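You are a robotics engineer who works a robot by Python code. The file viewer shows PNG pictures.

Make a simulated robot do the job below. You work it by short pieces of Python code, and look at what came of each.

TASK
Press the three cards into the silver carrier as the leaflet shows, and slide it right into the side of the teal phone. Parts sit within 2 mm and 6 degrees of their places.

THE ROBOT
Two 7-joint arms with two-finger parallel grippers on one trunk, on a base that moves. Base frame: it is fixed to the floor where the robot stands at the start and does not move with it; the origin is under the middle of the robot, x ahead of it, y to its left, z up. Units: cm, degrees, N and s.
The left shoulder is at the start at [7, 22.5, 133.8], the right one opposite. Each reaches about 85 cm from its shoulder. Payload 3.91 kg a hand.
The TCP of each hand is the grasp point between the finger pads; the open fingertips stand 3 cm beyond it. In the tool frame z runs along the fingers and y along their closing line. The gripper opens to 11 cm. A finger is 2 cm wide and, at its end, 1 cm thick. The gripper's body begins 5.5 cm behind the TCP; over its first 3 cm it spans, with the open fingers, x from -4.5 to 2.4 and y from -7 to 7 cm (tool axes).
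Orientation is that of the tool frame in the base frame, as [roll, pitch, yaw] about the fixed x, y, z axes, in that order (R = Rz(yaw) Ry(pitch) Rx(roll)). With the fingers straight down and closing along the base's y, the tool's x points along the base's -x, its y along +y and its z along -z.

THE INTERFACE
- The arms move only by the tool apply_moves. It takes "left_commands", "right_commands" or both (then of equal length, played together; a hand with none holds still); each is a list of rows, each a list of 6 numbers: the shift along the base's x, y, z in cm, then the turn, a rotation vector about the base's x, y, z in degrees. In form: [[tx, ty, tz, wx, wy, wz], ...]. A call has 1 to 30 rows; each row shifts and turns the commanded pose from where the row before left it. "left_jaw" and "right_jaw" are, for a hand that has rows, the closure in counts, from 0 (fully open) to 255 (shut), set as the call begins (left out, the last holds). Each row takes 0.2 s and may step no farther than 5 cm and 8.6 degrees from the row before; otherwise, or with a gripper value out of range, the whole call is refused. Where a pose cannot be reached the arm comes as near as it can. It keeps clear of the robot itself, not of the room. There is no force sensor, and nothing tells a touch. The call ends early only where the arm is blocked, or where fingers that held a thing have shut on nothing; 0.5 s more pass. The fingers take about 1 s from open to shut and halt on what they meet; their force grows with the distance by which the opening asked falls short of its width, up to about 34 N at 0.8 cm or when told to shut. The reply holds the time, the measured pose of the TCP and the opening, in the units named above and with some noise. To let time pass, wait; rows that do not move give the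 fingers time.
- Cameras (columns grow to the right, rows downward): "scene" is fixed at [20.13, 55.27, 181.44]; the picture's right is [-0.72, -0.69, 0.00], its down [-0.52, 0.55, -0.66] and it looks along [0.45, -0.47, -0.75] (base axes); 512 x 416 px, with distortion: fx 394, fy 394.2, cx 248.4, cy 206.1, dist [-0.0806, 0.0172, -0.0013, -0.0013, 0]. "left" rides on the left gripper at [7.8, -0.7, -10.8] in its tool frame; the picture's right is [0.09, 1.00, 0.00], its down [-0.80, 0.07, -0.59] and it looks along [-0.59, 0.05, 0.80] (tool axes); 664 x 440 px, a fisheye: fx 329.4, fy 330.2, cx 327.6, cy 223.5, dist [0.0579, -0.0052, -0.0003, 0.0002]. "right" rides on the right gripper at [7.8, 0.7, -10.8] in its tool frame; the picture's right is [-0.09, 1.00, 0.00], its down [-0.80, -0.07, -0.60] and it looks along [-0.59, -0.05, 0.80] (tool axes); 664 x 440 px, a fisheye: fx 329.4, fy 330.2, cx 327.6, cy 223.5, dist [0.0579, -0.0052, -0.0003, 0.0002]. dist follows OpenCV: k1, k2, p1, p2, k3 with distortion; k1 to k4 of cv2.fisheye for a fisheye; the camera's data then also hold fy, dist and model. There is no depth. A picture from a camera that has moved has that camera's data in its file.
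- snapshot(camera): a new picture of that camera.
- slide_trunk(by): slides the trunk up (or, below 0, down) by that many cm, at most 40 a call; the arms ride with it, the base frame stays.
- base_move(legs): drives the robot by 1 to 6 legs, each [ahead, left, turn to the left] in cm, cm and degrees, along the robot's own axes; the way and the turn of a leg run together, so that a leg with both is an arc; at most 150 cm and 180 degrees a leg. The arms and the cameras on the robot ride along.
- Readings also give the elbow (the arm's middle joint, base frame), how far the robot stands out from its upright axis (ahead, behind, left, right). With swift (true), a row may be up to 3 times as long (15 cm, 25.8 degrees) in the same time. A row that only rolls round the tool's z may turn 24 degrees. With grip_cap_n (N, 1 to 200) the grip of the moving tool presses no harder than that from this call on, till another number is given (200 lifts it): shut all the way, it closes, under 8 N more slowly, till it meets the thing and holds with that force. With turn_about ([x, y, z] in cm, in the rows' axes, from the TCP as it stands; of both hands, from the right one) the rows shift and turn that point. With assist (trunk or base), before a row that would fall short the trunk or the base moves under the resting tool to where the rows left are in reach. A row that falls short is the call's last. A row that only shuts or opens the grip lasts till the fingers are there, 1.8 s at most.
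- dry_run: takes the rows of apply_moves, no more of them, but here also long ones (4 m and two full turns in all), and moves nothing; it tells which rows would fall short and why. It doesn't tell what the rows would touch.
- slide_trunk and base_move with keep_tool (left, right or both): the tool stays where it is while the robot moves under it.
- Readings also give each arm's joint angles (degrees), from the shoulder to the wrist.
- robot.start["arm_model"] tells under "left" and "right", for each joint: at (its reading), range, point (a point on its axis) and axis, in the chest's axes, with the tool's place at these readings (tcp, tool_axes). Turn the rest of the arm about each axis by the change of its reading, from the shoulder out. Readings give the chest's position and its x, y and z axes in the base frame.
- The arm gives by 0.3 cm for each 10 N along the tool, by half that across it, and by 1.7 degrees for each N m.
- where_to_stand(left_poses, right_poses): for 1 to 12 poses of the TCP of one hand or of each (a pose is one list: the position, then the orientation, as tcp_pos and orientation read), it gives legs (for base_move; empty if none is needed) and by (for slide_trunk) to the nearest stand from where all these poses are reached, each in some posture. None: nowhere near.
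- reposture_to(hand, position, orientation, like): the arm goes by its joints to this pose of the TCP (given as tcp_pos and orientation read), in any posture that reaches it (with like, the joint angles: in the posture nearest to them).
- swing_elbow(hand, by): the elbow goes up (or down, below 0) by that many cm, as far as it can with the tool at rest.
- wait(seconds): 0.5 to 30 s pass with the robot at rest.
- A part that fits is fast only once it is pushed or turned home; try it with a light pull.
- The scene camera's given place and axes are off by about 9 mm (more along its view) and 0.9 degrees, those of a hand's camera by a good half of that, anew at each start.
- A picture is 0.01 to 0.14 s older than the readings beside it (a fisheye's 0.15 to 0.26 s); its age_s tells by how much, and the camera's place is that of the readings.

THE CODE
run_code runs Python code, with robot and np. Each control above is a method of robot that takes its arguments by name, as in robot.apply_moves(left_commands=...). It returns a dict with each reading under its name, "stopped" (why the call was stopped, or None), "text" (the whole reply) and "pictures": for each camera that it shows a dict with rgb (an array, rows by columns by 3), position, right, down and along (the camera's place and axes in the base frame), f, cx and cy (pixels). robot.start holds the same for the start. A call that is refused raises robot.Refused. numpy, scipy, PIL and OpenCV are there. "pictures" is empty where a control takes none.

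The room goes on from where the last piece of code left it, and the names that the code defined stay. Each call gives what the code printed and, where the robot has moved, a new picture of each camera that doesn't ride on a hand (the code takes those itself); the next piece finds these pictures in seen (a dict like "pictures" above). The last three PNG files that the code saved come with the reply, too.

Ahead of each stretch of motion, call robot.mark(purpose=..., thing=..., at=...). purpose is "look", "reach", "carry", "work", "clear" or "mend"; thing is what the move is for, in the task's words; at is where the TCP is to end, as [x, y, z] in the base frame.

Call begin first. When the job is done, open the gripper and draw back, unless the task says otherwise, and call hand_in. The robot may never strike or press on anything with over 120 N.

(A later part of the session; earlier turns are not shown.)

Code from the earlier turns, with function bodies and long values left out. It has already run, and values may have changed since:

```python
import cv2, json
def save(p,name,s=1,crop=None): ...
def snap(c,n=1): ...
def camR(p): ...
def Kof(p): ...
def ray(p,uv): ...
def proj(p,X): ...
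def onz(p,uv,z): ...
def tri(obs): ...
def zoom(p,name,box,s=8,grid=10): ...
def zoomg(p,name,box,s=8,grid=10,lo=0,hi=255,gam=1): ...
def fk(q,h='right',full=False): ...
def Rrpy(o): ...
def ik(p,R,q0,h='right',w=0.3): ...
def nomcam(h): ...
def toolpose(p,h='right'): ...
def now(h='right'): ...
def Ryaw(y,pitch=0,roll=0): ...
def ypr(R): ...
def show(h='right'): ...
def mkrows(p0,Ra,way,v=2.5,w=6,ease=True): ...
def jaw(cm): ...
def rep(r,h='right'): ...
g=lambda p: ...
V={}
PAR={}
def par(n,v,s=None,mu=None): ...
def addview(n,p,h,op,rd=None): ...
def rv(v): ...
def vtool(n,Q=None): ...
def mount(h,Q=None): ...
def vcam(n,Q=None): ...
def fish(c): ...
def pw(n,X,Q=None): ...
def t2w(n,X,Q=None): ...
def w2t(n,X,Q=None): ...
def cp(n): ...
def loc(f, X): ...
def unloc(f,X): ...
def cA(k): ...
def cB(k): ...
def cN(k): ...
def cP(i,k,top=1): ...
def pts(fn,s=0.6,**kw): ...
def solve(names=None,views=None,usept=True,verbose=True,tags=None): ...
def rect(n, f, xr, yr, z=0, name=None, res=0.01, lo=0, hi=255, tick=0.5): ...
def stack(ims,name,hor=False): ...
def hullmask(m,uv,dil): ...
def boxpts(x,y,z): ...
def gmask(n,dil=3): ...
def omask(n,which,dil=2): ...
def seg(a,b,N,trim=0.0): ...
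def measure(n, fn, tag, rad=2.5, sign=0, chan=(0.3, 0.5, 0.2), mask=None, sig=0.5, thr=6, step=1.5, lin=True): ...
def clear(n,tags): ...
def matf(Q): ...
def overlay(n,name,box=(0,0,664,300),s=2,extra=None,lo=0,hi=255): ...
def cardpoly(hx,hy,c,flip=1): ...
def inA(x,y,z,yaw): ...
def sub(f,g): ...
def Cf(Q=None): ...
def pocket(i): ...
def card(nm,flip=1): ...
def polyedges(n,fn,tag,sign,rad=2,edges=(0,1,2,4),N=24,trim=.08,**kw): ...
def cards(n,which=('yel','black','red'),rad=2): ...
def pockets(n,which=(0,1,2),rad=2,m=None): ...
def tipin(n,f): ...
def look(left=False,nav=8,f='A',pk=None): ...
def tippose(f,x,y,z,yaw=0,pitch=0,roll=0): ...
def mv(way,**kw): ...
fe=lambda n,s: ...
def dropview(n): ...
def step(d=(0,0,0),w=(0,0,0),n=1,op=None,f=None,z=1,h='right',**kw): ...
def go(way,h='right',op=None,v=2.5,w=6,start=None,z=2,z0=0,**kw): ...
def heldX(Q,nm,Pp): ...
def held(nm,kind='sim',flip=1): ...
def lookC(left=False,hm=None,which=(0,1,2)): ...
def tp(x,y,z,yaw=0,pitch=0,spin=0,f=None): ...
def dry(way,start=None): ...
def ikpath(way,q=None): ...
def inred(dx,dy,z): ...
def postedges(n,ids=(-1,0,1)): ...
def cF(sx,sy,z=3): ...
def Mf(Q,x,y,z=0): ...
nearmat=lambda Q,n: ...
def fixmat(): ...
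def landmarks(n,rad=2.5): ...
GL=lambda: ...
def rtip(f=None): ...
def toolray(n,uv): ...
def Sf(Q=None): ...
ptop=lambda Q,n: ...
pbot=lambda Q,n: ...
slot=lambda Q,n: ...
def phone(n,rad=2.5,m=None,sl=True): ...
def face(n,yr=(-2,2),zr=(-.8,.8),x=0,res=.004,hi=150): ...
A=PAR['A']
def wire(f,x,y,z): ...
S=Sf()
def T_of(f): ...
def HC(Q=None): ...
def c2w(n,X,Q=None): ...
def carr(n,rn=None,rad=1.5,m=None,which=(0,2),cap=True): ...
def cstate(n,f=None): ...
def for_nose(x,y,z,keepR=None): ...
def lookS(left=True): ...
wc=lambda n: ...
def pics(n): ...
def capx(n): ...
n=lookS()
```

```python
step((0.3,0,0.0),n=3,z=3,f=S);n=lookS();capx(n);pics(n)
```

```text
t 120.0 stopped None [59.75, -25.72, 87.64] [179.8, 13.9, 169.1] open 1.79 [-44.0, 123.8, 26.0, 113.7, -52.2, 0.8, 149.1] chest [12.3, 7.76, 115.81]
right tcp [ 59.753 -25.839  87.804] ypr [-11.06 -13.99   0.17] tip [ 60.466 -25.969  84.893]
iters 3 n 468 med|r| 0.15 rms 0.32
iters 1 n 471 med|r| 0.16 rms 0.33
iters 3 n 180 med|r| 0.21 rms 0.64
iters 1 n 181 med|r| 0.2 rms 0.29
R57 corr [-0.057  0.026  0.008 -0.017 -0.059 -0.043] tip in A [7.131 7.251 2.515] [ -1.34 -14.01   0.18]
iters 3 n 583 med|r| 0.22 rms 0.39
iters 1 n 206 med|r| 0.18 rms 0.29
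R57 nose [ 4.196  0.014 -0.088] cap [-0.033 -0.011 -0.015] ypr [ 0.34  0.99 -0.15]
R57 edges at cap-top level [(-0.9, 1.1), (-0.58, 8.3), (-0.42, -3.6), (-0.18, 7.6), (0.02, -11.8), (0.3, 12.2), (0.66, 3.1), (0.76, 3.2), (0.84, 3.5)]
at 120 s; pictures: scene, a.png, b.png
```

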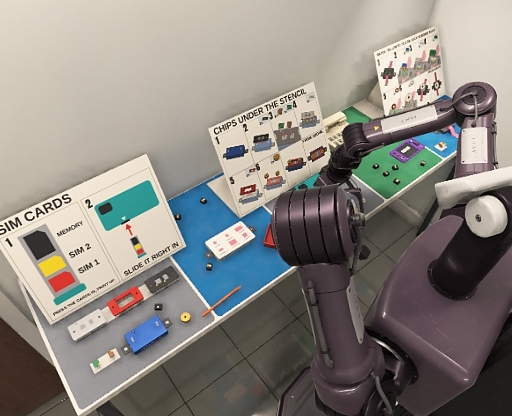

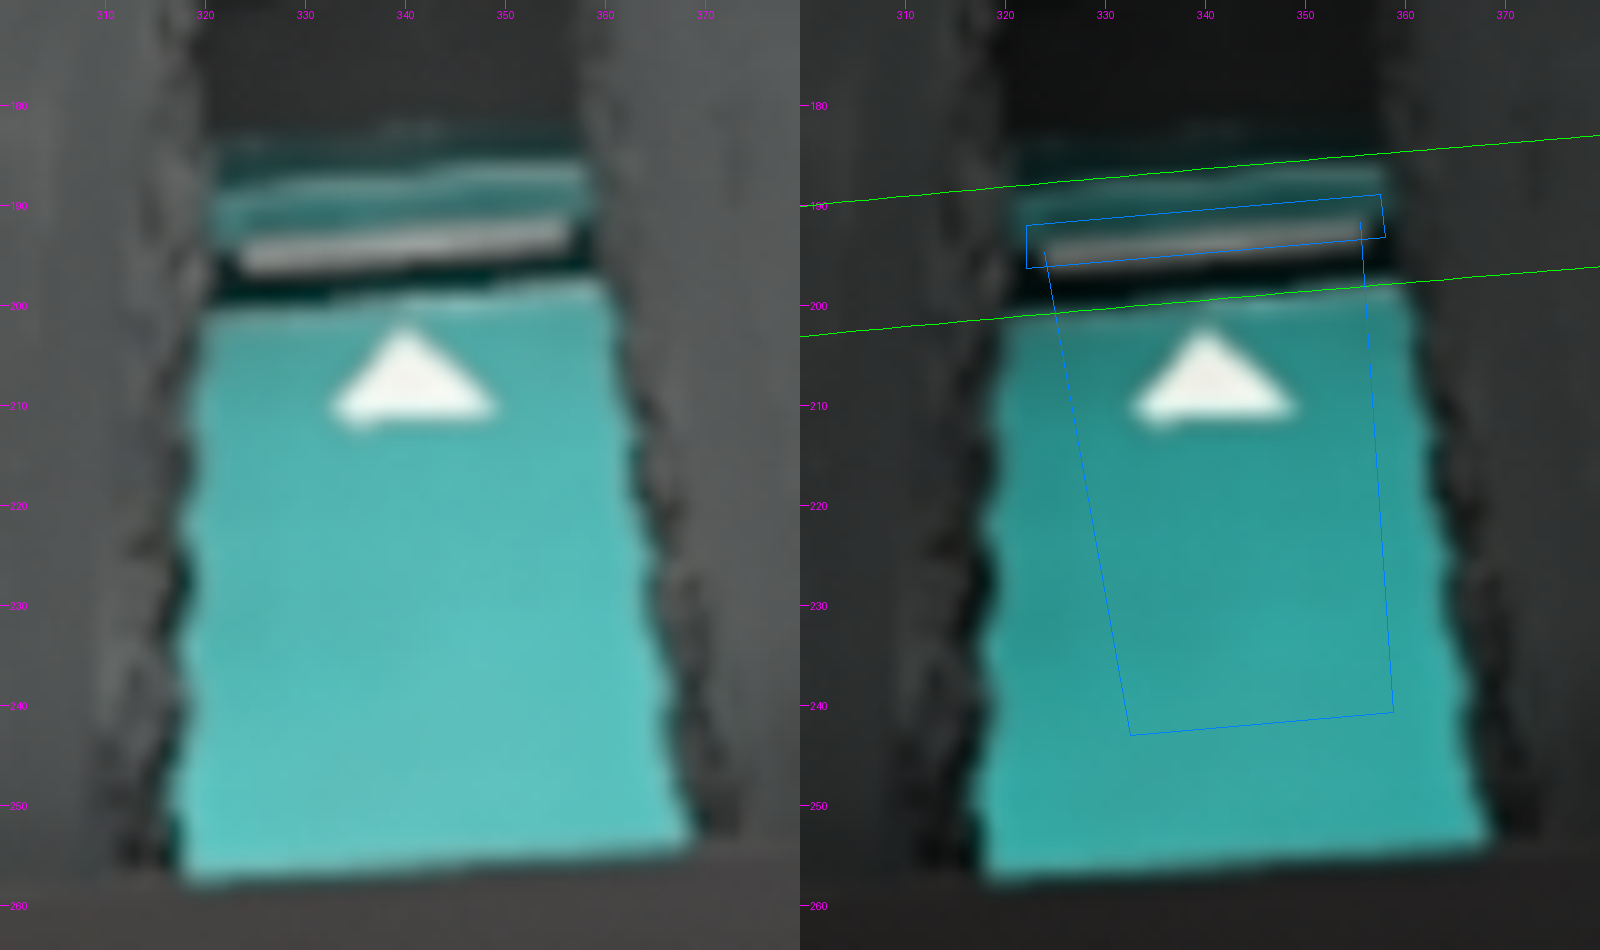

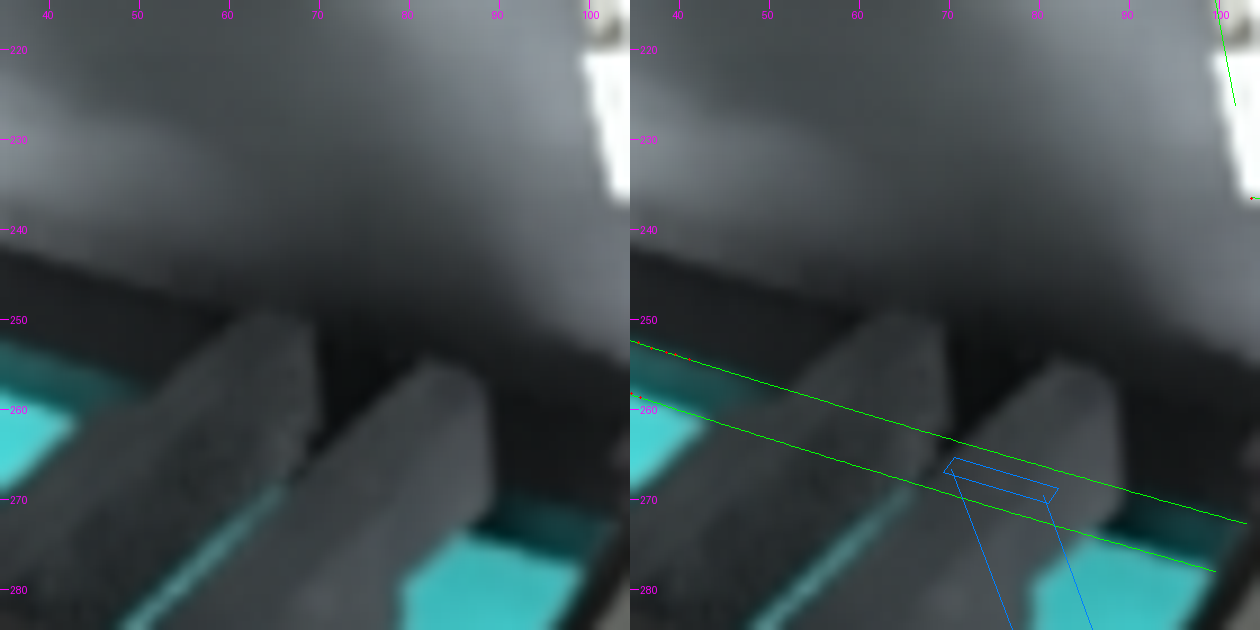

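```python
step((-0.4,0,0),n=2,z=2,f=S,op=2.4)
step((-0.98,0,-0.08),n=3,z=0,f=S)
step(z=3,op=0,grip_cap_n=15);n=lookS();capx(n);print(tipin(n,S))
zoomg(V[n]['p'],'a.png',(300,140,380,235),8,gam=.65);zoom(V['L'+n[1:]]['p'],'b.png',(35,215,105,285),10)
```

```text
t 121.1 stopped None [59.72, -25.68, 87.59] [179.5, 14.3, 168.7] open 2.42 [-43.5, 123.1, 25.7, 114.4, -52.3, 0.1, 149.5] chest [12.53, 7.88, 115.82]
right tcp [ 59.785 -25.734  87.806] ypr [-11.32 -14.24   0.36] tip [ 60.512 -25.86   84.898]
t 122.0 stopped None [58.93, -25.46, 87.56] [179.7, 14.5, 168.4] open 2.4 [-42.7, 122.2, 25.3, 116.2, -52.6, -1.3, 150.1] chest [12.55, 7.88, 115.82]
right tcp [ 59.048 -25.6    87.717] ypr [-11.58 -14.51   0.24] tip [ 59.788 -25.738  84.813]
t 124.2 stopped None [58.95, -25.47, 87.53] [179.7, 14.6, 168.5] open 0.05 [-42.8, 122.3, 25.3, 116.2, -52.6, -1.3, 150.1] chest [12.55, 7.88, 115.82]
right tcp [ 59.071 -25.6    87.69 ] ypr [-11.54 -14.53   0.21] tip [ 59.81  -25.74   84.786]
iters 4 n 527 med|r| 0.15 rms 0.33
iters 2 n 530 med|r| 0.15 rms 0.33
iters 3 n 179 med|r| 0.18 rms 0.82
iters 2 n 180 med|r| 0.18 rms 0.3
R58 corr [-0.031  0.031 -0.037  0.057 -0.089  0.041] tip in A [6.417 7.378 2.365] [ -1.82 -14.64   0.33]
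iters 3 n 687 med|r| 0.2 rms 0.38
iters 2 n 200 med|r| 0.17 rms 0.3
R58 nose [ 3.477  0.097 -0.177] cap [-0.753  0.105 -0.152] ypr [-0.1   0.35 -0.03]
R58 edges at cap-top level []
(array([-1.771,  0.136, -0.637]), array([ -1.7 , -14.58,   0.35]))
at 124 s; pictures: scene, a.png, b.png
```

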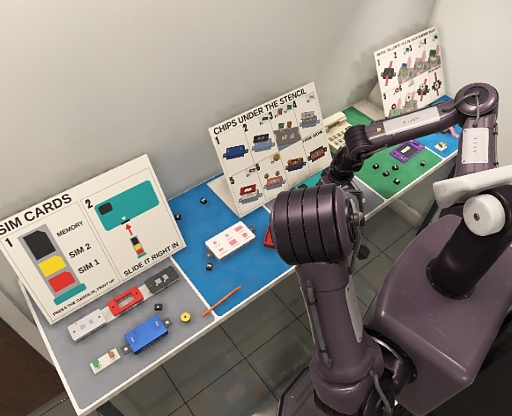

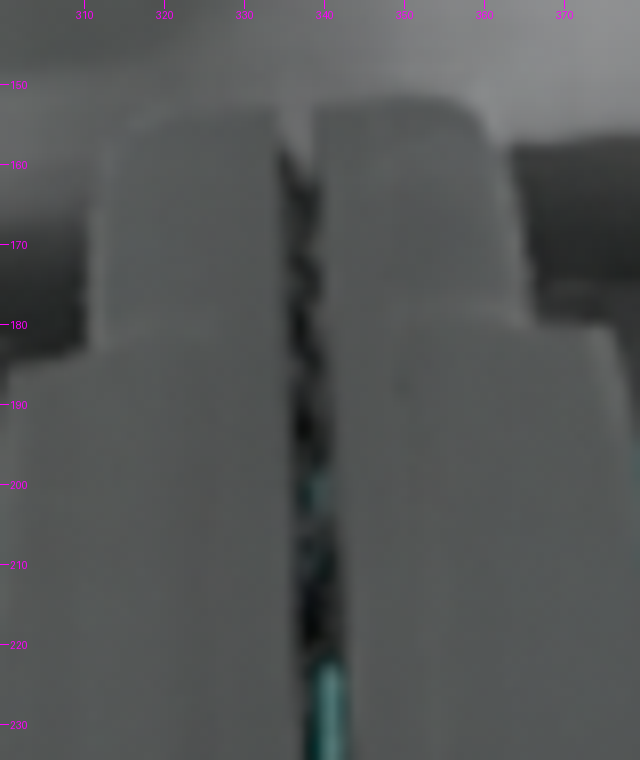

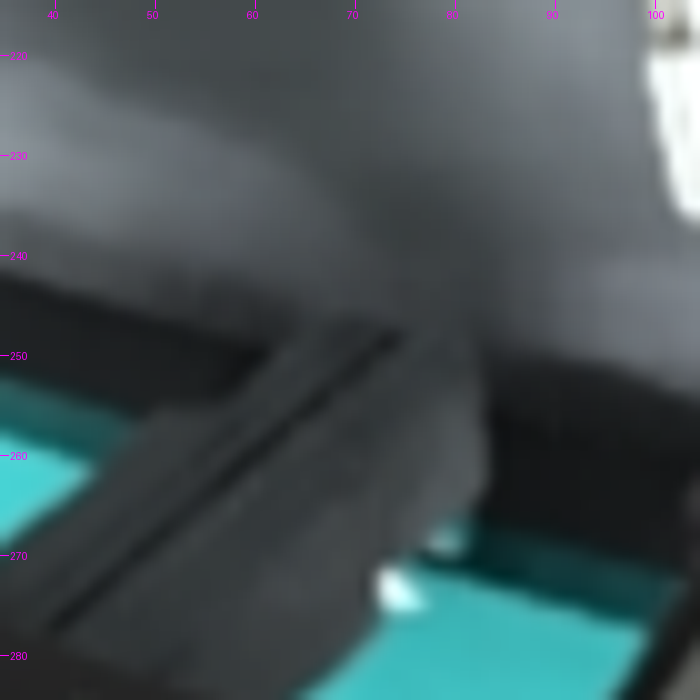

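```python
step((0.15,-0.1,0.0),n=1,z=0,f=S)
step((0.75,0,0.0),n=5,z=3,f=S);n=lookS();print(tipin(n,S))
zoom(V['L'+n[1:]]['p'],'b.png',(35,215,105,285),10)
```

```text
t 124.9 stopped None [59.1, -25.69, 87.42] [179.7, 14.6, 168.5] open 0.05 [-42.7, 122.1, 25.2, 115.9, -52.5, -1.2, 149.8] chest [12.55, 7.87, 115.82]
right tcp [ 59.011 -25.769  87.736] ypr [-11.56 -14.68   0.2 ] tip [ 59.758 -25.911  84.834]
t 126.6 stopped None [59.17, -25.9, 87.54] [179.6, 13.9, 168.7] open 0.06 [-43.6, 122.9, 25.5, 114.4, -52.3, 0.2, 149.2] chest [12.44, 7.8, 115.79]
right tcp [ 59.285 -25.887  87.589] ypr [-11.35 -14.03   0.4 ] tip [ 60.002 -26.01   84.678]
iters 3 n 504 med|r| 0.15 rms 0.29
iters 2 n 499 med|r| 0.15 rms 0.29
iters 3 n 181 med|r| 0.18 rms 0.65
iters 1 n 179 med|r| 0.18 rms 0.29
R59 corr [ 0.127  0.055 -0.018 -0.054 -0.056 -0.019] tip in A [6.812 7.115 2.332] [ -1.65 -14.03   0.36]
iters 3 n 664 med|r| 0.22 rms 0.37
iters 2 n 201 med|r| 0.16 rms 0.29
R59 nose [ 3.877 -0.15  -0.268] cap [-0.353 -0.155 -0.197] ypr [0.07 0.96 0.02]
(array([-1.376, -0.126, -0.671]), array([ -1.53, -13.97,   0.38]))
at 127 s; pictures: scene, b.png
```

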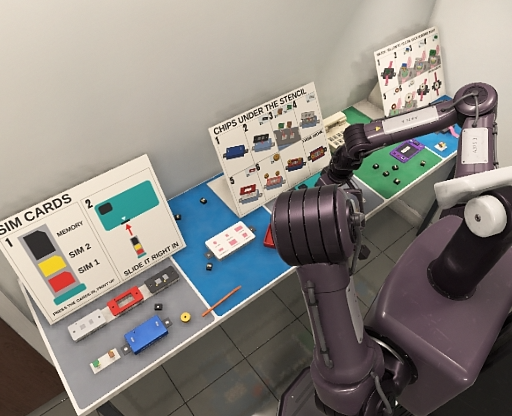

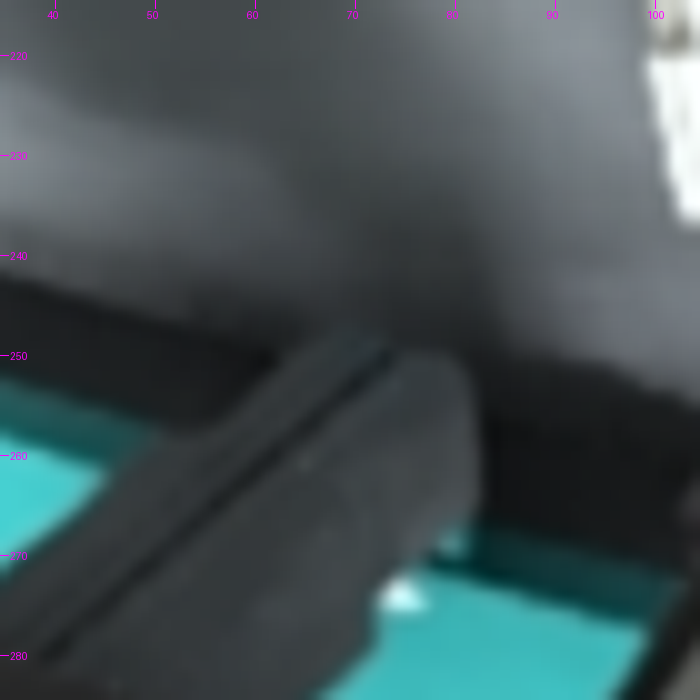

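```python
step((0.45,0.04,0.0),n=3,z=3,f=S);n=lookS();print(tipin(n,S))
zoom(V['L'+n[1:]]['p'],'b.png',(35,215,105,285),10)
```

```text
t 127.9 stopped None [59.21, -25.9, 87.55] [179.9, 13.3, 168.7] open 0.06 [-44.2, 123.7, 25.8, 113.6, -52.4, 1.1, 149.2] chest [12.38, 7.74, 115.81]
right tcp [ 59.449 -25.905  87.614] ypr [-11.39 -13.59   0.16] tip [ 60.141 -26.036  84.698]
iters 3 n 504 med|r| 0.13 rms 0.29
iters 1 n 499 med|r| 0.14 rms 0.3
iters 3 n 180 med|r| 0.21 rms 0.63
iters 2 n 179 med|r| 0.21 rms 0.34
R60 corr [ 0.063  0.067 -0.023  0.057 -0.072  0.056] tip in A [6.822 7.117 2.337] [ -1.62 -13.51   0.2 ]
iters 3 n 663 med|r| 0.23 rms 0.4
iters 1 n 200 med|r| 0.19 rms 0.33
R60 nose [ 3.891 -0.148 -0.313] cap [-0.337 -0.152 -0.202] ypr [ 0.06  1.5  -0.11]
(array([-1.365, -0.124, -0.667]), array([ -1.5 , -13.43,   0.23]))
at 128 s; pictures: scene, b.png
```

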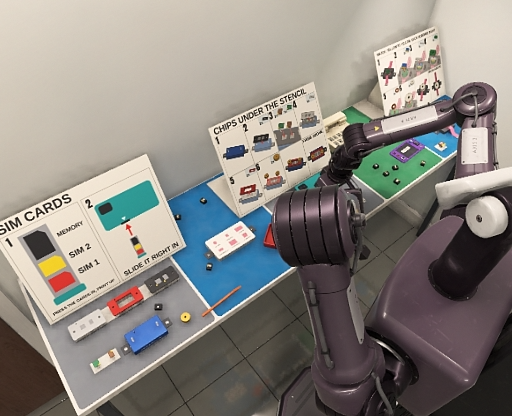

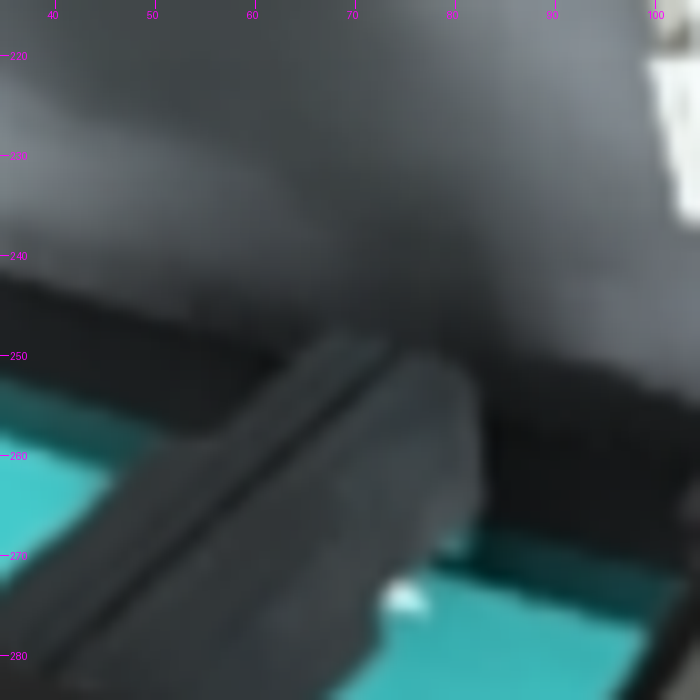

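```python
step((-1.15,0.03,0.05),n=3,z=0,f=S)
step((0,0,0.08),n=1,z=4,f=S,op=2.6);n=lookS();capx(n);print(tipin(n,S))
stack([zoomg(V[k]['p'],'a.png',(300,160,380,235),10,gam=.65) for k in ('R57',n)],'a.png',True)
```

```text
t 129.1 stopped None [59.04, -25.6, 87.65] [179.7, 14.6, 168.5] open 0.05 [-42.8, 122.4, 25.3, 115.8, -52.5, -1.1, 149.9] chest [12.64, 7.69, 115.78]
right tcp [ 59.046 -25.713  87.527] ypr [-11.44 -14.63   0.34] tip [ 59.792 -25.846  84.625]
t 130.6 stopped None [59.05, -25.61, 87.63] [179.6, 14.7, 168.5] open 2.55 [-42.6, 122.3, 25.3, 115.9, -52.7, -0.9, 149.9] chest [12.62, 7.69, 115.78]
right tcp [ 59.127 -25.545  87.82 ] ypr [-11.58 -14.66   0.45] tip [ 59.876 -25.675  84.918]
iters 3 n 518 med|r| 0.14 rms 0.31
iters 1 n 517 med|r| 0.14 rms 0.3
iters 3 n 178 med|r| 0.19 rms 0.61
iters 2 n 180 med|r| 0.19 rms 0.31
R61 corr [ 0.003 -0.019 -0.008 -0.041  0.038  0.013] tip in A [6.544 7.308 2.51 ] [ -1.83 -14.65   0.38]
iters 3 n 616 med|r| 0.21 rms 0.38
iters 2 n 200 med|r| 0.19 rms 0.3
R61 nose [ 3.604  0.027 -0.034] cap [-0.626  0.035 -0.009] ypr [-0.1   0.35  0.02]
R61 edges at cap-top level [(-0.84, 2.4), (-0.48, 9.4), (-0.3, -3.7), (-0.14, 3.7), (0.04, -9.8), (0.32, 13.1), (0.5, -1.3), (0.72, 2.7), (0.82, 3.1)]
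(array([-1.643,  0.066, -0.494]), array([ -1.71, -14.58,   0.39]))
at 131 s; pictures: scene, a.png
```

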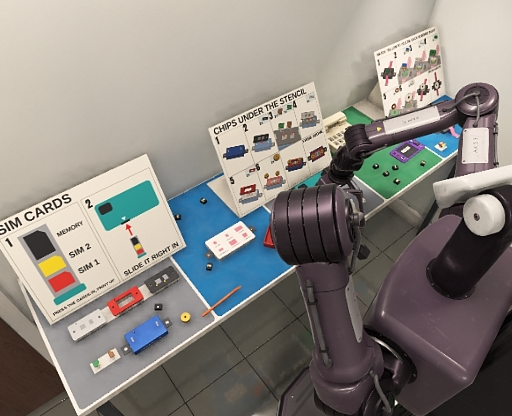

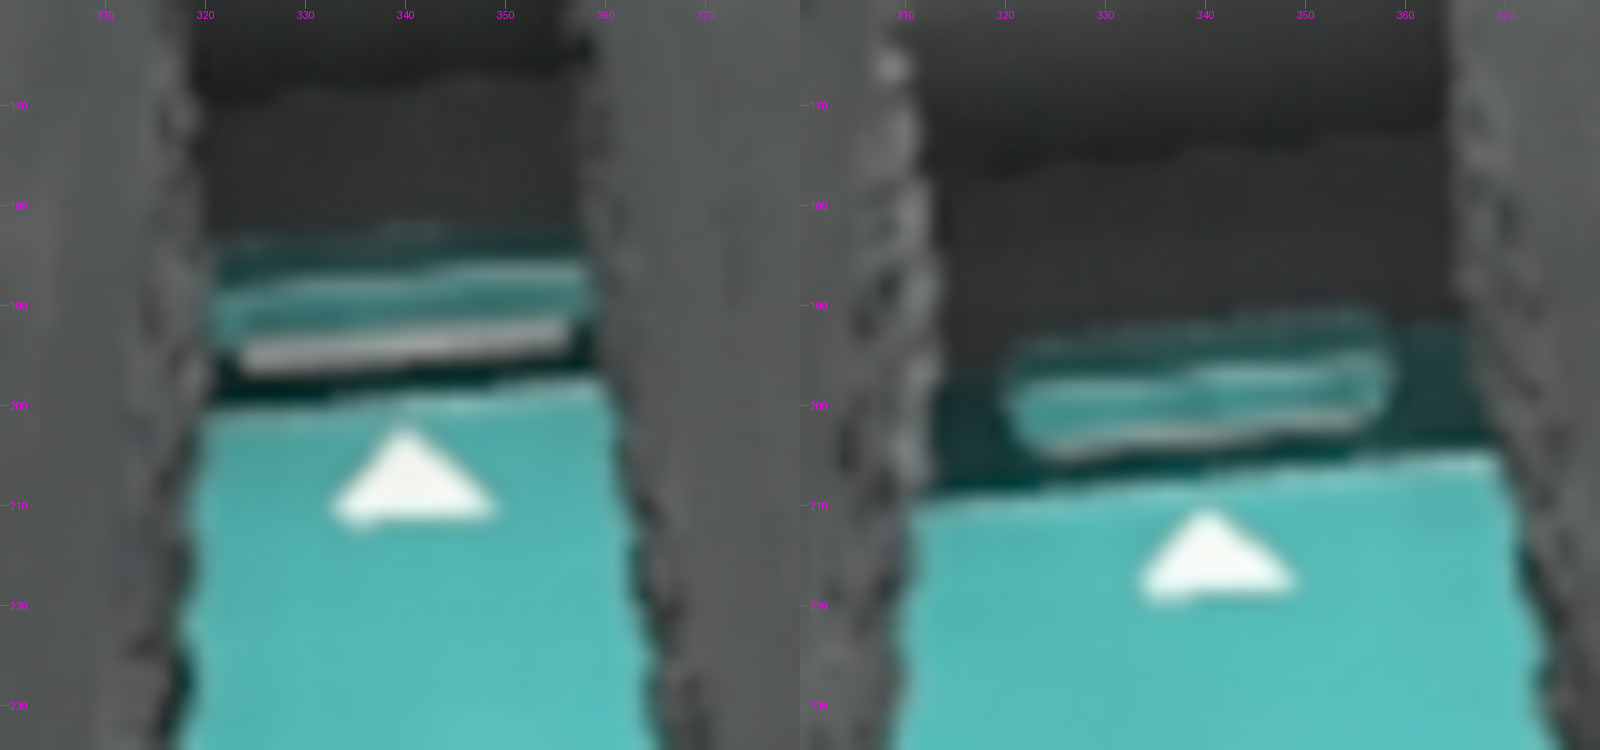

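```python
zm=A[2]+PAR['mat'][3]
print(unloc(S,onz(cp('R32'),[[440,170.8],[480,169.7],[520,169]],zm)))
print(unloc(S,onz(cp('R33'),[[280,146],[330,142.5]],zm)))
print(unloc(S,onz(cp('R61'),[[340,174.8]],zm)))
zoomg(V['R33']['p'],'a.png',(240,65,380,160),10,hi=200,gam=.6);zoomg(V['R36']['p'],'b.png',(120,65,260,150),10,hi=200,gam=.6);zoomg(V['R61']['p'],'c.png',(170,160,500,270),4,hi=200,gam=.6)
```

```text
[[ 1.41550453 -2.41821664 -3.28421645]
 [ 1.40041289  1.13248265 -3.28421645]
 [ 1.38108666  5.02576334 -3.28421645]]
[[ 1.42741735 -6.00484669 -3.28421645]
 [ 1.38915691 -9.92169601 -3.28421645]]
[[ 1.2708961   0.05039581 -3.28421645]]
at 131 s; pictures: a.png, b.png, c.png
```

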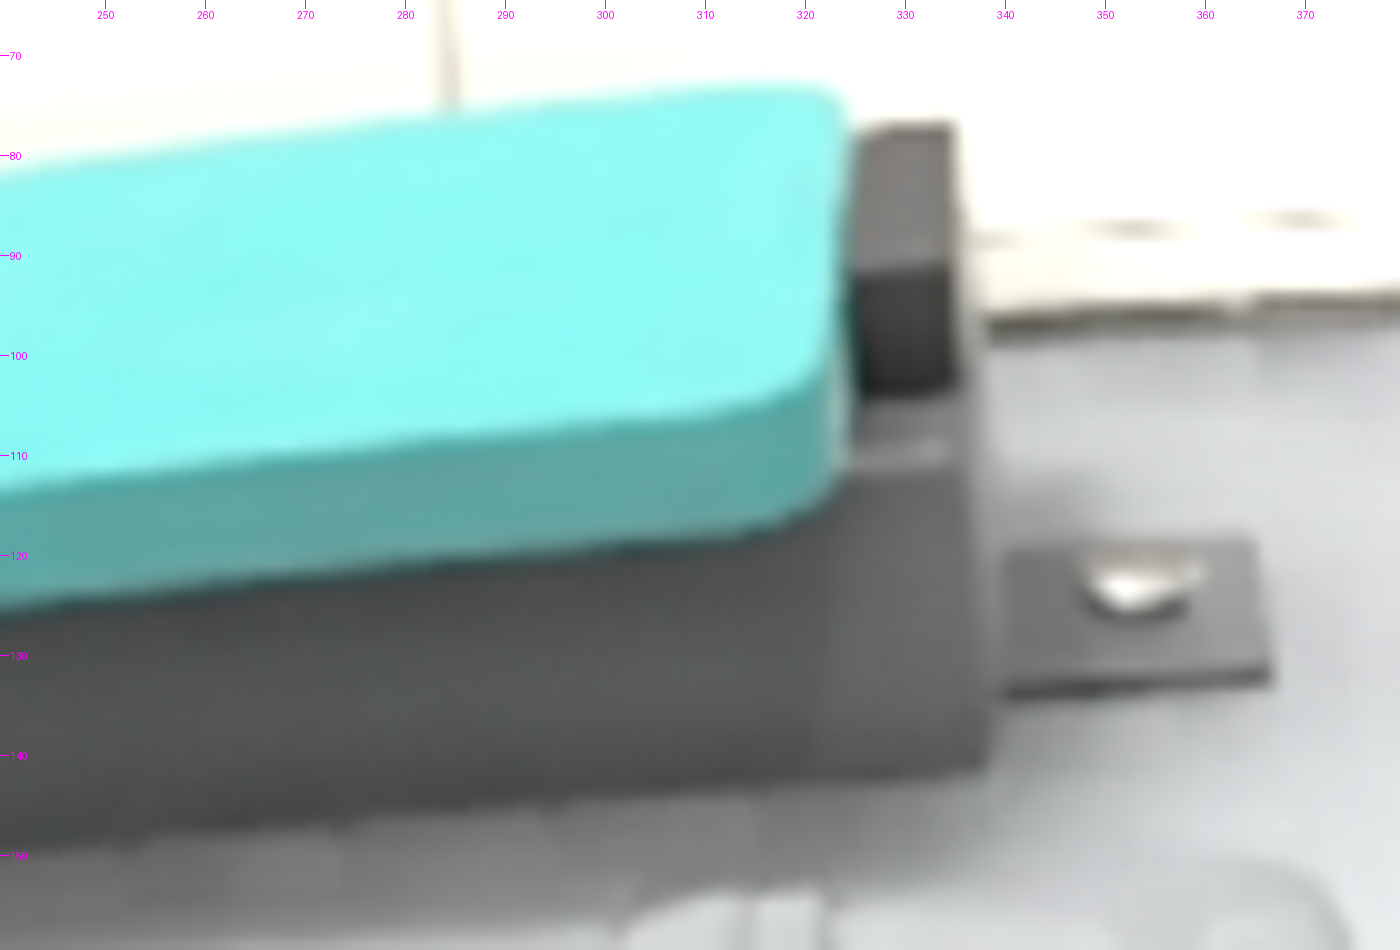

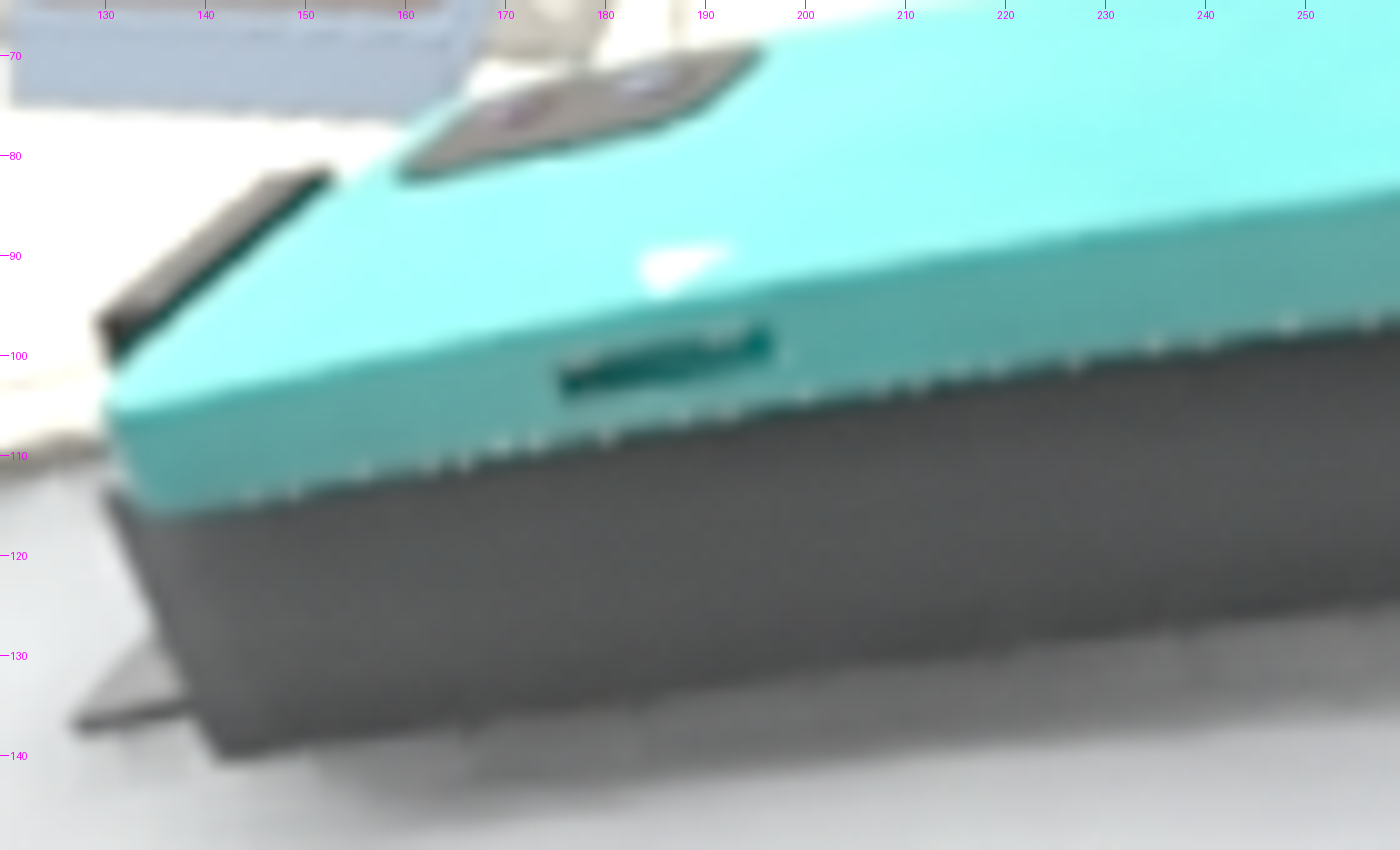

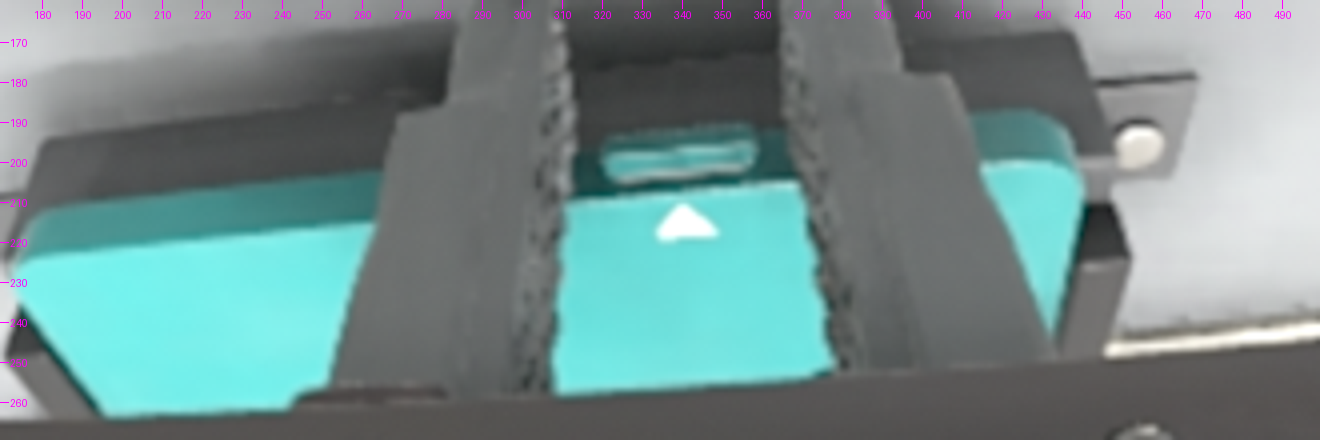

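```python
robot.mark(purpose='work',thing='silver carrier',at=tippose(S,-1.3,0,-0.45,-1.7,-14.6)[0].tolist())
step((0.53,-0.06,0.03),n=2,z=1,f=S)
step(z=2,op=0,grip_cap_n=1.5);n=lookS(False);capx(n);print(tipin(n,S));n1=n
step((-0.2,0,0),n=2,z=3,f=S);n=lookS(False);capx(n);print(tipin(n,S))
stack([zoomg(V[k]['p'],'a.png',(300,160,380,235),10,gam=.65) for k in (n1,n)],'a.png',True)
```

```text
t 131.3 stopped None [59.66, -25.76, 87.78] [179.6, 14.6, 168.5] open 2.55 [-43.2, 122.8, 25.6, 114.8, -52.4, -0.4, 149.6] chest [12.64, 7.69, 115.78]
right tcp [ 59.668 -25.758  87.765] ypr [-11.44 -14.63   0.41] tip [ 60.415 -25.887  84.862]
t 133.1 stopped None [59.71, -25.74, 87.77] [179.5, 14.7, 168.4] open 1.89 [-43.4, 123.0, 25.7, 114.7, -52.3, -0.4, 149.7] chest [12.62, 7.69, 115.78]
right tcp [ 59.723 -25.744  87.746] ypr [-11.46 -14.68   0.35] tip [ 60.472 -25.877  84.844]
iters 3 n 463 med|r| 0.14 rms 1.1
iters 2 n 475 med|r| 0.14 rms 0.29
R62 corr [-0.087 -0.004 -0.076 -0.111  0.058 -0.032] tip in A [7.099 7.247 2.475] [ -1.85 -14.66   0.3 ]
iters 3 n 584 med|r| 0.2 rms 0.35
R62 nose [ 4.159 -0.034 -0.069] cap [-0.071 -0.024 -0.044] ypr [-0.14  0.34 -0.05]
R62 edges at cap-top level [(-0.82, 1.1), (-0.48, 8.3), (-0.32, -3.4), (-0.14, 4.1), (0.04, -9.1), (0.3, 11.8), (0.6, 2.5), (0.68, 3.2), (0.78, 2.9)]
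(array([-1.089,  0.007, -0.529]), array([ -1.72, -14.59,   0.32]))
t 134.2 stopped None [59.33, -25.72, 87.72] [179.5, 14.7, 168.4] open 1.89 [-42.9, 122.7, 25.5, 115.3, -52.6, -0.6, 149.8] chest [12.63, 7.68, 115.78]
right tcp [ 59.37  -25.749  87.8  ] ypr [-11.57 -14.59   0.25] tip [ 60.113 -25.887  84.896]
iters 4 n 495 med|r| 0.15 rms 0.3
iters 2 n 495 med|r| 0.15 rms 0.3
R63 corr [ 0.019  0.035 -0.014 -0.065  0.011  0.018] tip in A [6.834 7.249 2.539] [ -1.86 -14.65   0.31]
iters 3 n 605 med|r| 0.22 rms 0.37
R63 nose [ 3.894 -0.034 -0.007] cap [-0.336 -0.023  0.019] ypr [-0.15  0.36 -0.05]
R63 edges at cap-top level [(-1.04, 1.2), (-0.68, 9.8), (-0.52, -3.8), (-0.3, 7.7), (-0.06, -11.8), (0.32, 13.4), (0.64, 2.8), (0.72, 3.3), (0.82, 2.8)]
(array([-1.354,  0.009, -0.466]), array([ -1.74, -14.57,   0.32]))
at 134 s; pictures: scene, a.png
```

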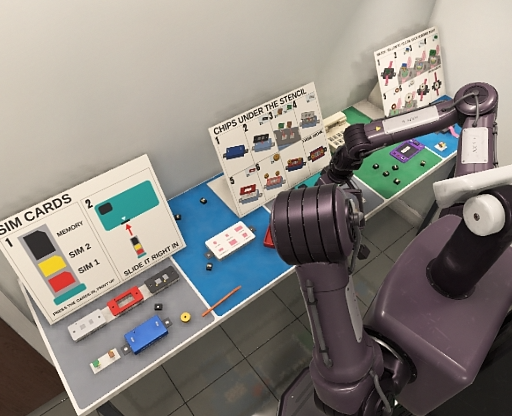

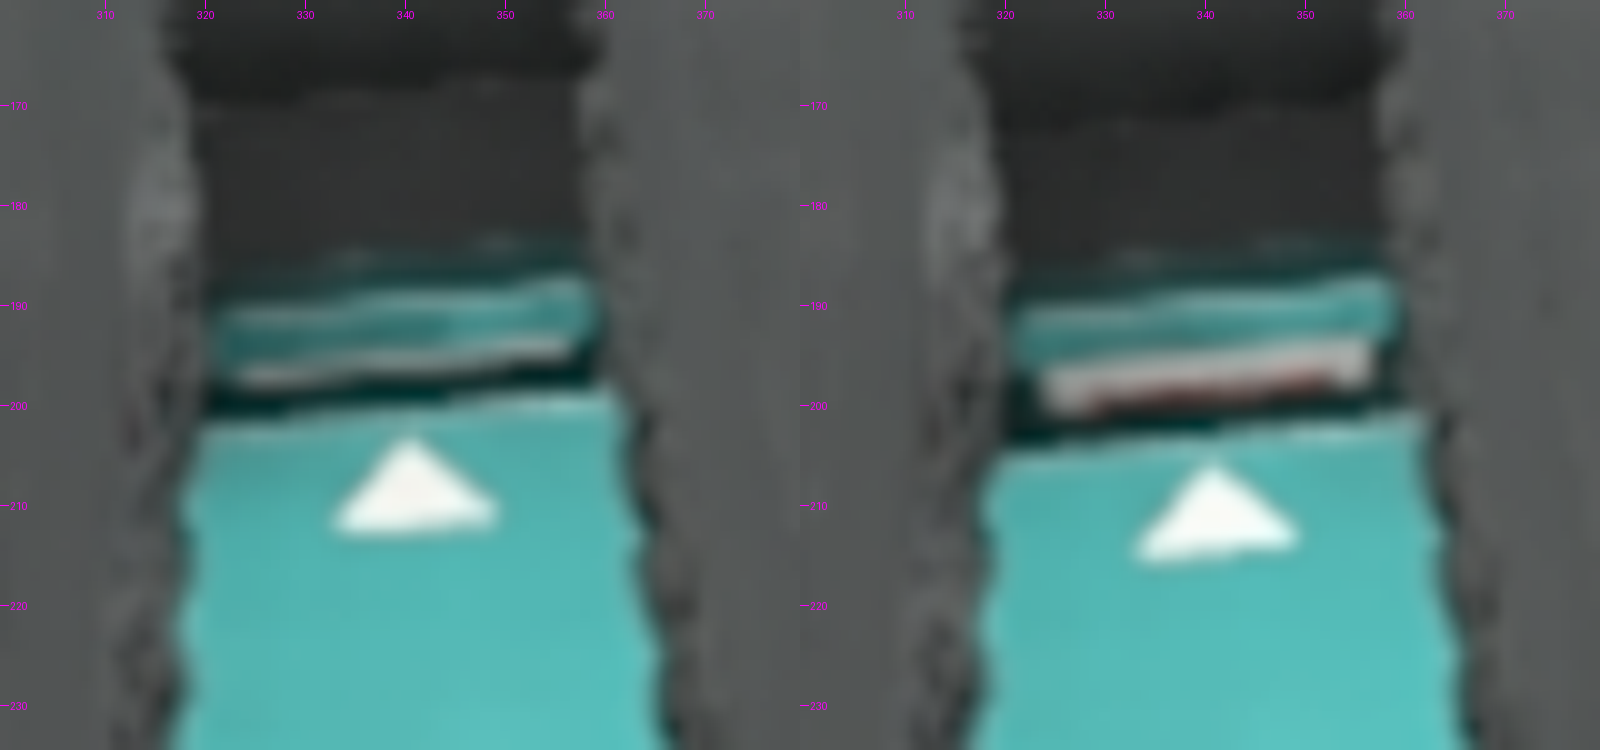

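```python
robot.mark(purpose='mend',thing='silver carrier',at=tippose(S,-4.9,0,-0.5,-1.7,-14.6)[0].tolist())
step((-3.5,0,-0.05),n=9,z=3,f=S,op=0,grip_cap_n=5);n=lookS();print(tipin(n,S));pics(n)
```

```text
t 136.7 stopped None [55.96, -25.04, 87.63] [179.5, 14.7, 168.4] open 1.89 [-38.4, 117.9, 22.7, 122.3, -55.2, -4.3, 150.9] chest [12.61, 7.69, 115.78]
right tcp [ 55.968 -25.159  87.63 ] ypr [-11.52 -14.59   0.37] tip [ 56.712 -25.291  84.727]
iters 3 n 691 med|r| 0.2 rms 0.39
iters 1 n 689 med|r| 0.2 rms 0.38
iters 3 n 179 med|r| 0.19 rms 0.61
iters 2 n 180 med|r| 0.18 rms 0.29
R64 corr [-0.019 -0.01   0.022 -0.081  0.028 -0.021] tip in A [3.359 7.256 2.445] [ -1.87 -14.64   0.35]
iters 3 n 737 med|r| 0.21 rms 0.4
iters 2 n 196 med|r| 0.18 rms 0.3
R64 nose [ 0.419 -0.034 -0.093] cap [-3.811 -0.023 -0.068] ypr [-0.15  0.34 -0.02]
(array([-4.828,  0.009, -0.553]), array([ -1.75, -14.59,   0.35]))
at 137 s; pictures: scene, a.png, b.png
```

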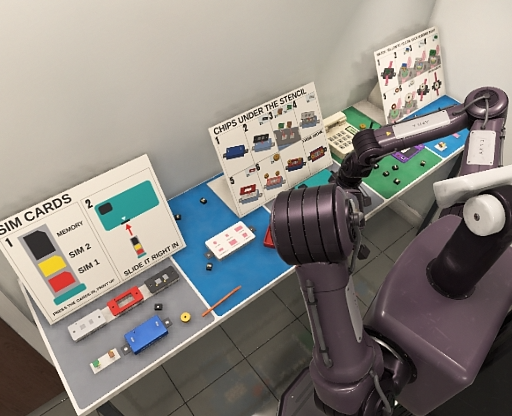

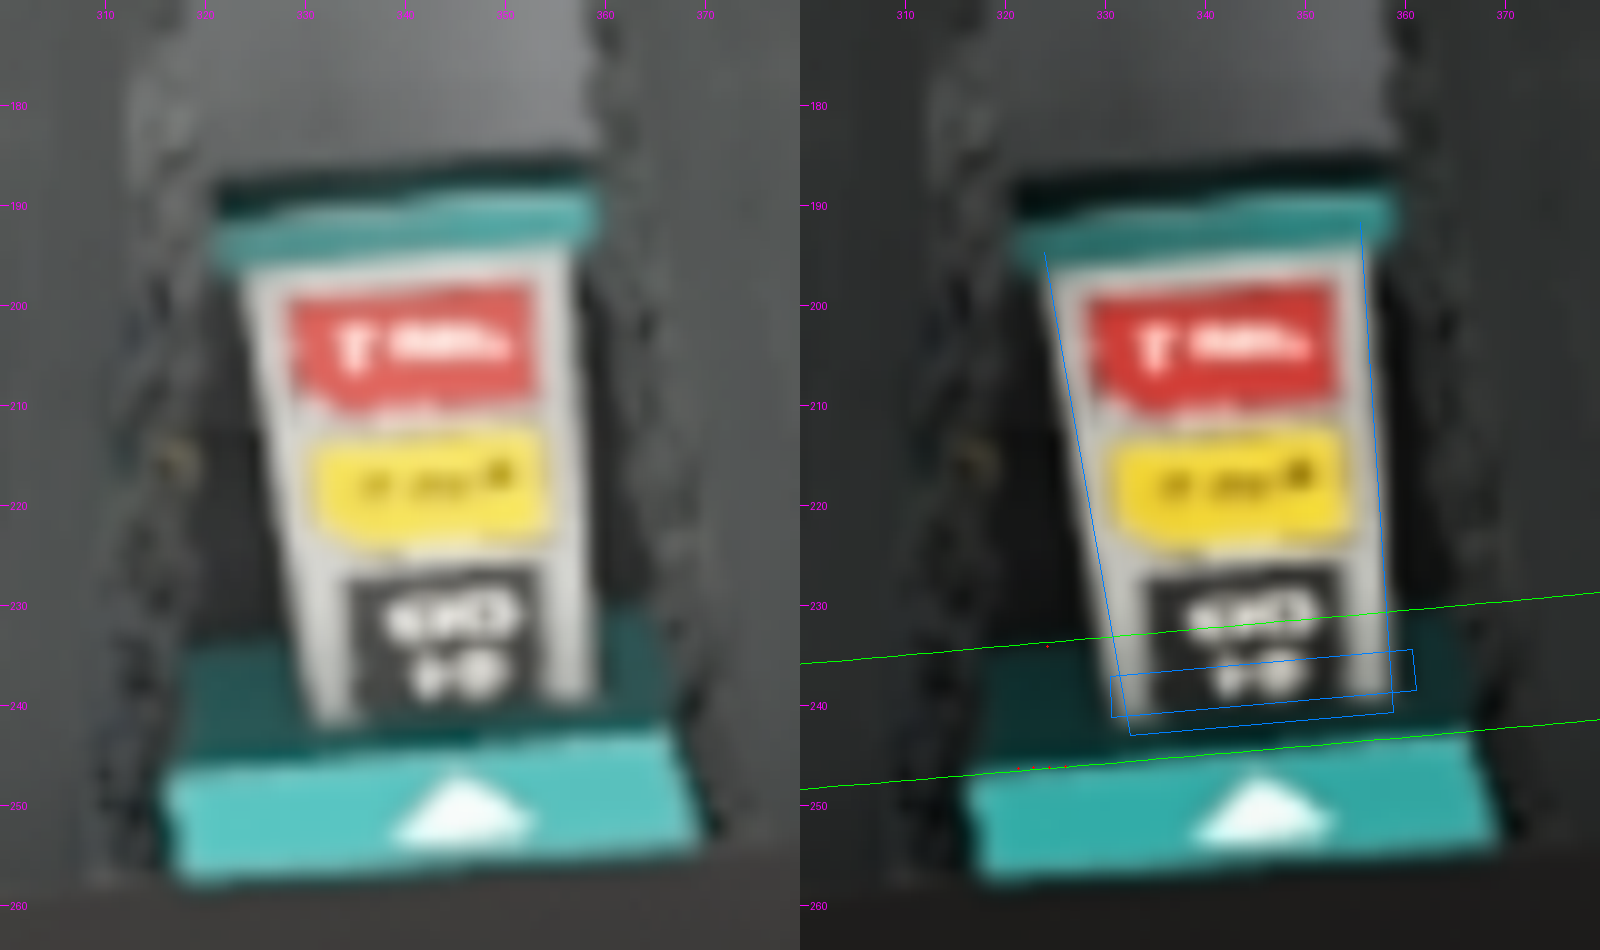

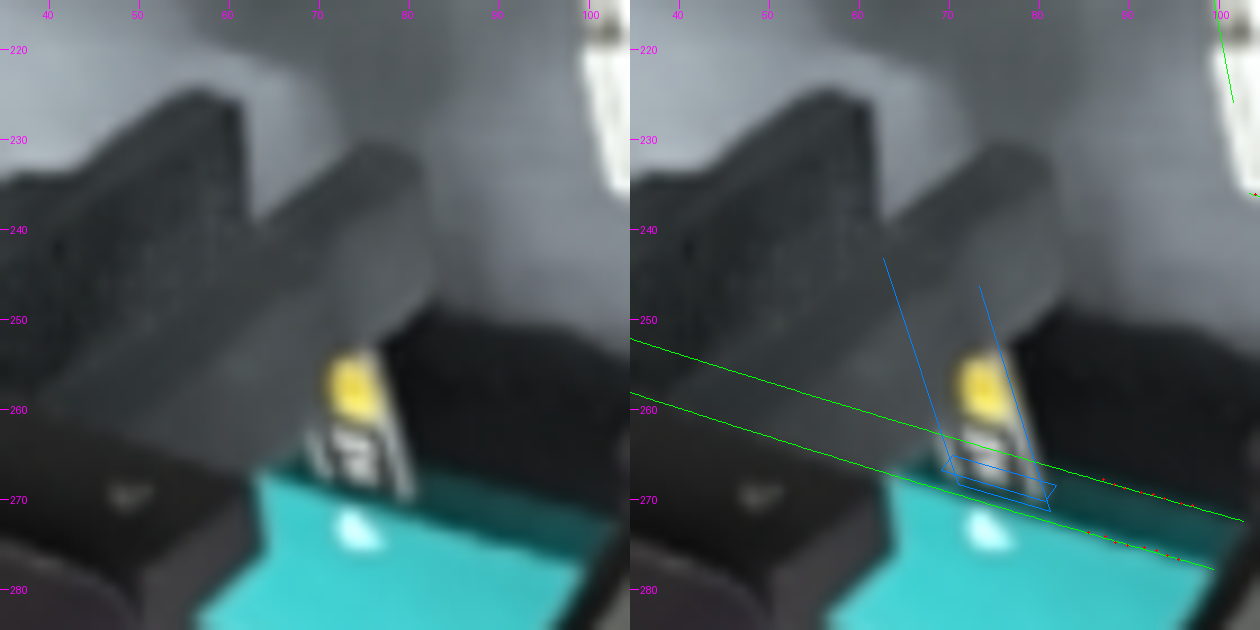

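```python
step((-1.0,0,0.0),n=3,z=3,f=S,op=0,grip_cap_n=7);n=lookS();print(tipin(n,S))
hc_old=PAR['hc'].copy();clear('R50',['hc'])
par('hc',hc_old+[0.03,0,.07,0,-1,-.3],np.array([.04,.06,.04,1.,1.5,2.]))
for it in range(2):
    carr(n);solve(['hc'],tags=['hc'],usept=False)
cstate(n);cstate('R62');pics(n)
```

```text
t 138.0 stopped None [54.89, -25.03, 87.58] [179.6, 14.5, 168.6] open 1.88 [-36.8, 116.4, 21.8, 124.2, -56.3, -5.2, 151.0] chest [12.6, 7.69, 115.78]
right tcp [ 54.884 -25.056  87.634] ypr [-11.56 -14.45   0.34] tip [ 55.62  -25.189  84.729]
iters 4 n 680 med|r| 0.19 rms 0.37
iters 2 n 686 med|r| 0.18 rms 0.39
iters 3 n 179 med|r| 0.19 rms 0.63
iters 2 n 180 med|r| 0.17 rms 0.29
R65 corr [ 0.114  0.055  0.112 -0.009 -0.072 -0.076] tip in A [2.403 7.218 2.511] [ -1.87 -14.55   0.38]
iters 3 n 717 med|r| 0.2 rms 0.41
iters 2 n 202 med|r| 0.18 rms 0.3
R65 nose [-0.536 -0.073 -0.034] cap [-4.765 -0.062 -0.003] ypr [-0.15  0.42  0.01]
(array([-5.784, -0.03 , -0.487]), array([ -1.75, -14.5 ,   0.38]))
hc [ 0.006 -0.002  0.062 -0.216 -0.418 -0.117] +- [0.028 0.004 0.023 0.568 0.185 0.171]
iters 11 n 161 med|r| 0.63 rms 0.86
hc [ 0.005 -0.002  0.061 -0.3   -0.388 -0.152] +- [0.028 0.004 0.023 0.556 0.18  0.17 ]
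iters 5 n 162 med|r| 0.62 rms 0.83
R65 nose [-0.509 -0.135  0.016] cap [-4.739 -0.063  0.047] ypr [-0.97  0.42 -0.03]
R62 nose [ 4.185 -0.096 -0.019] cap [-0.044 -0.025  0.006] ypr [-0.96  0.33 -0.09]
at 138 s; pictures: scene, a.png, b.png
```

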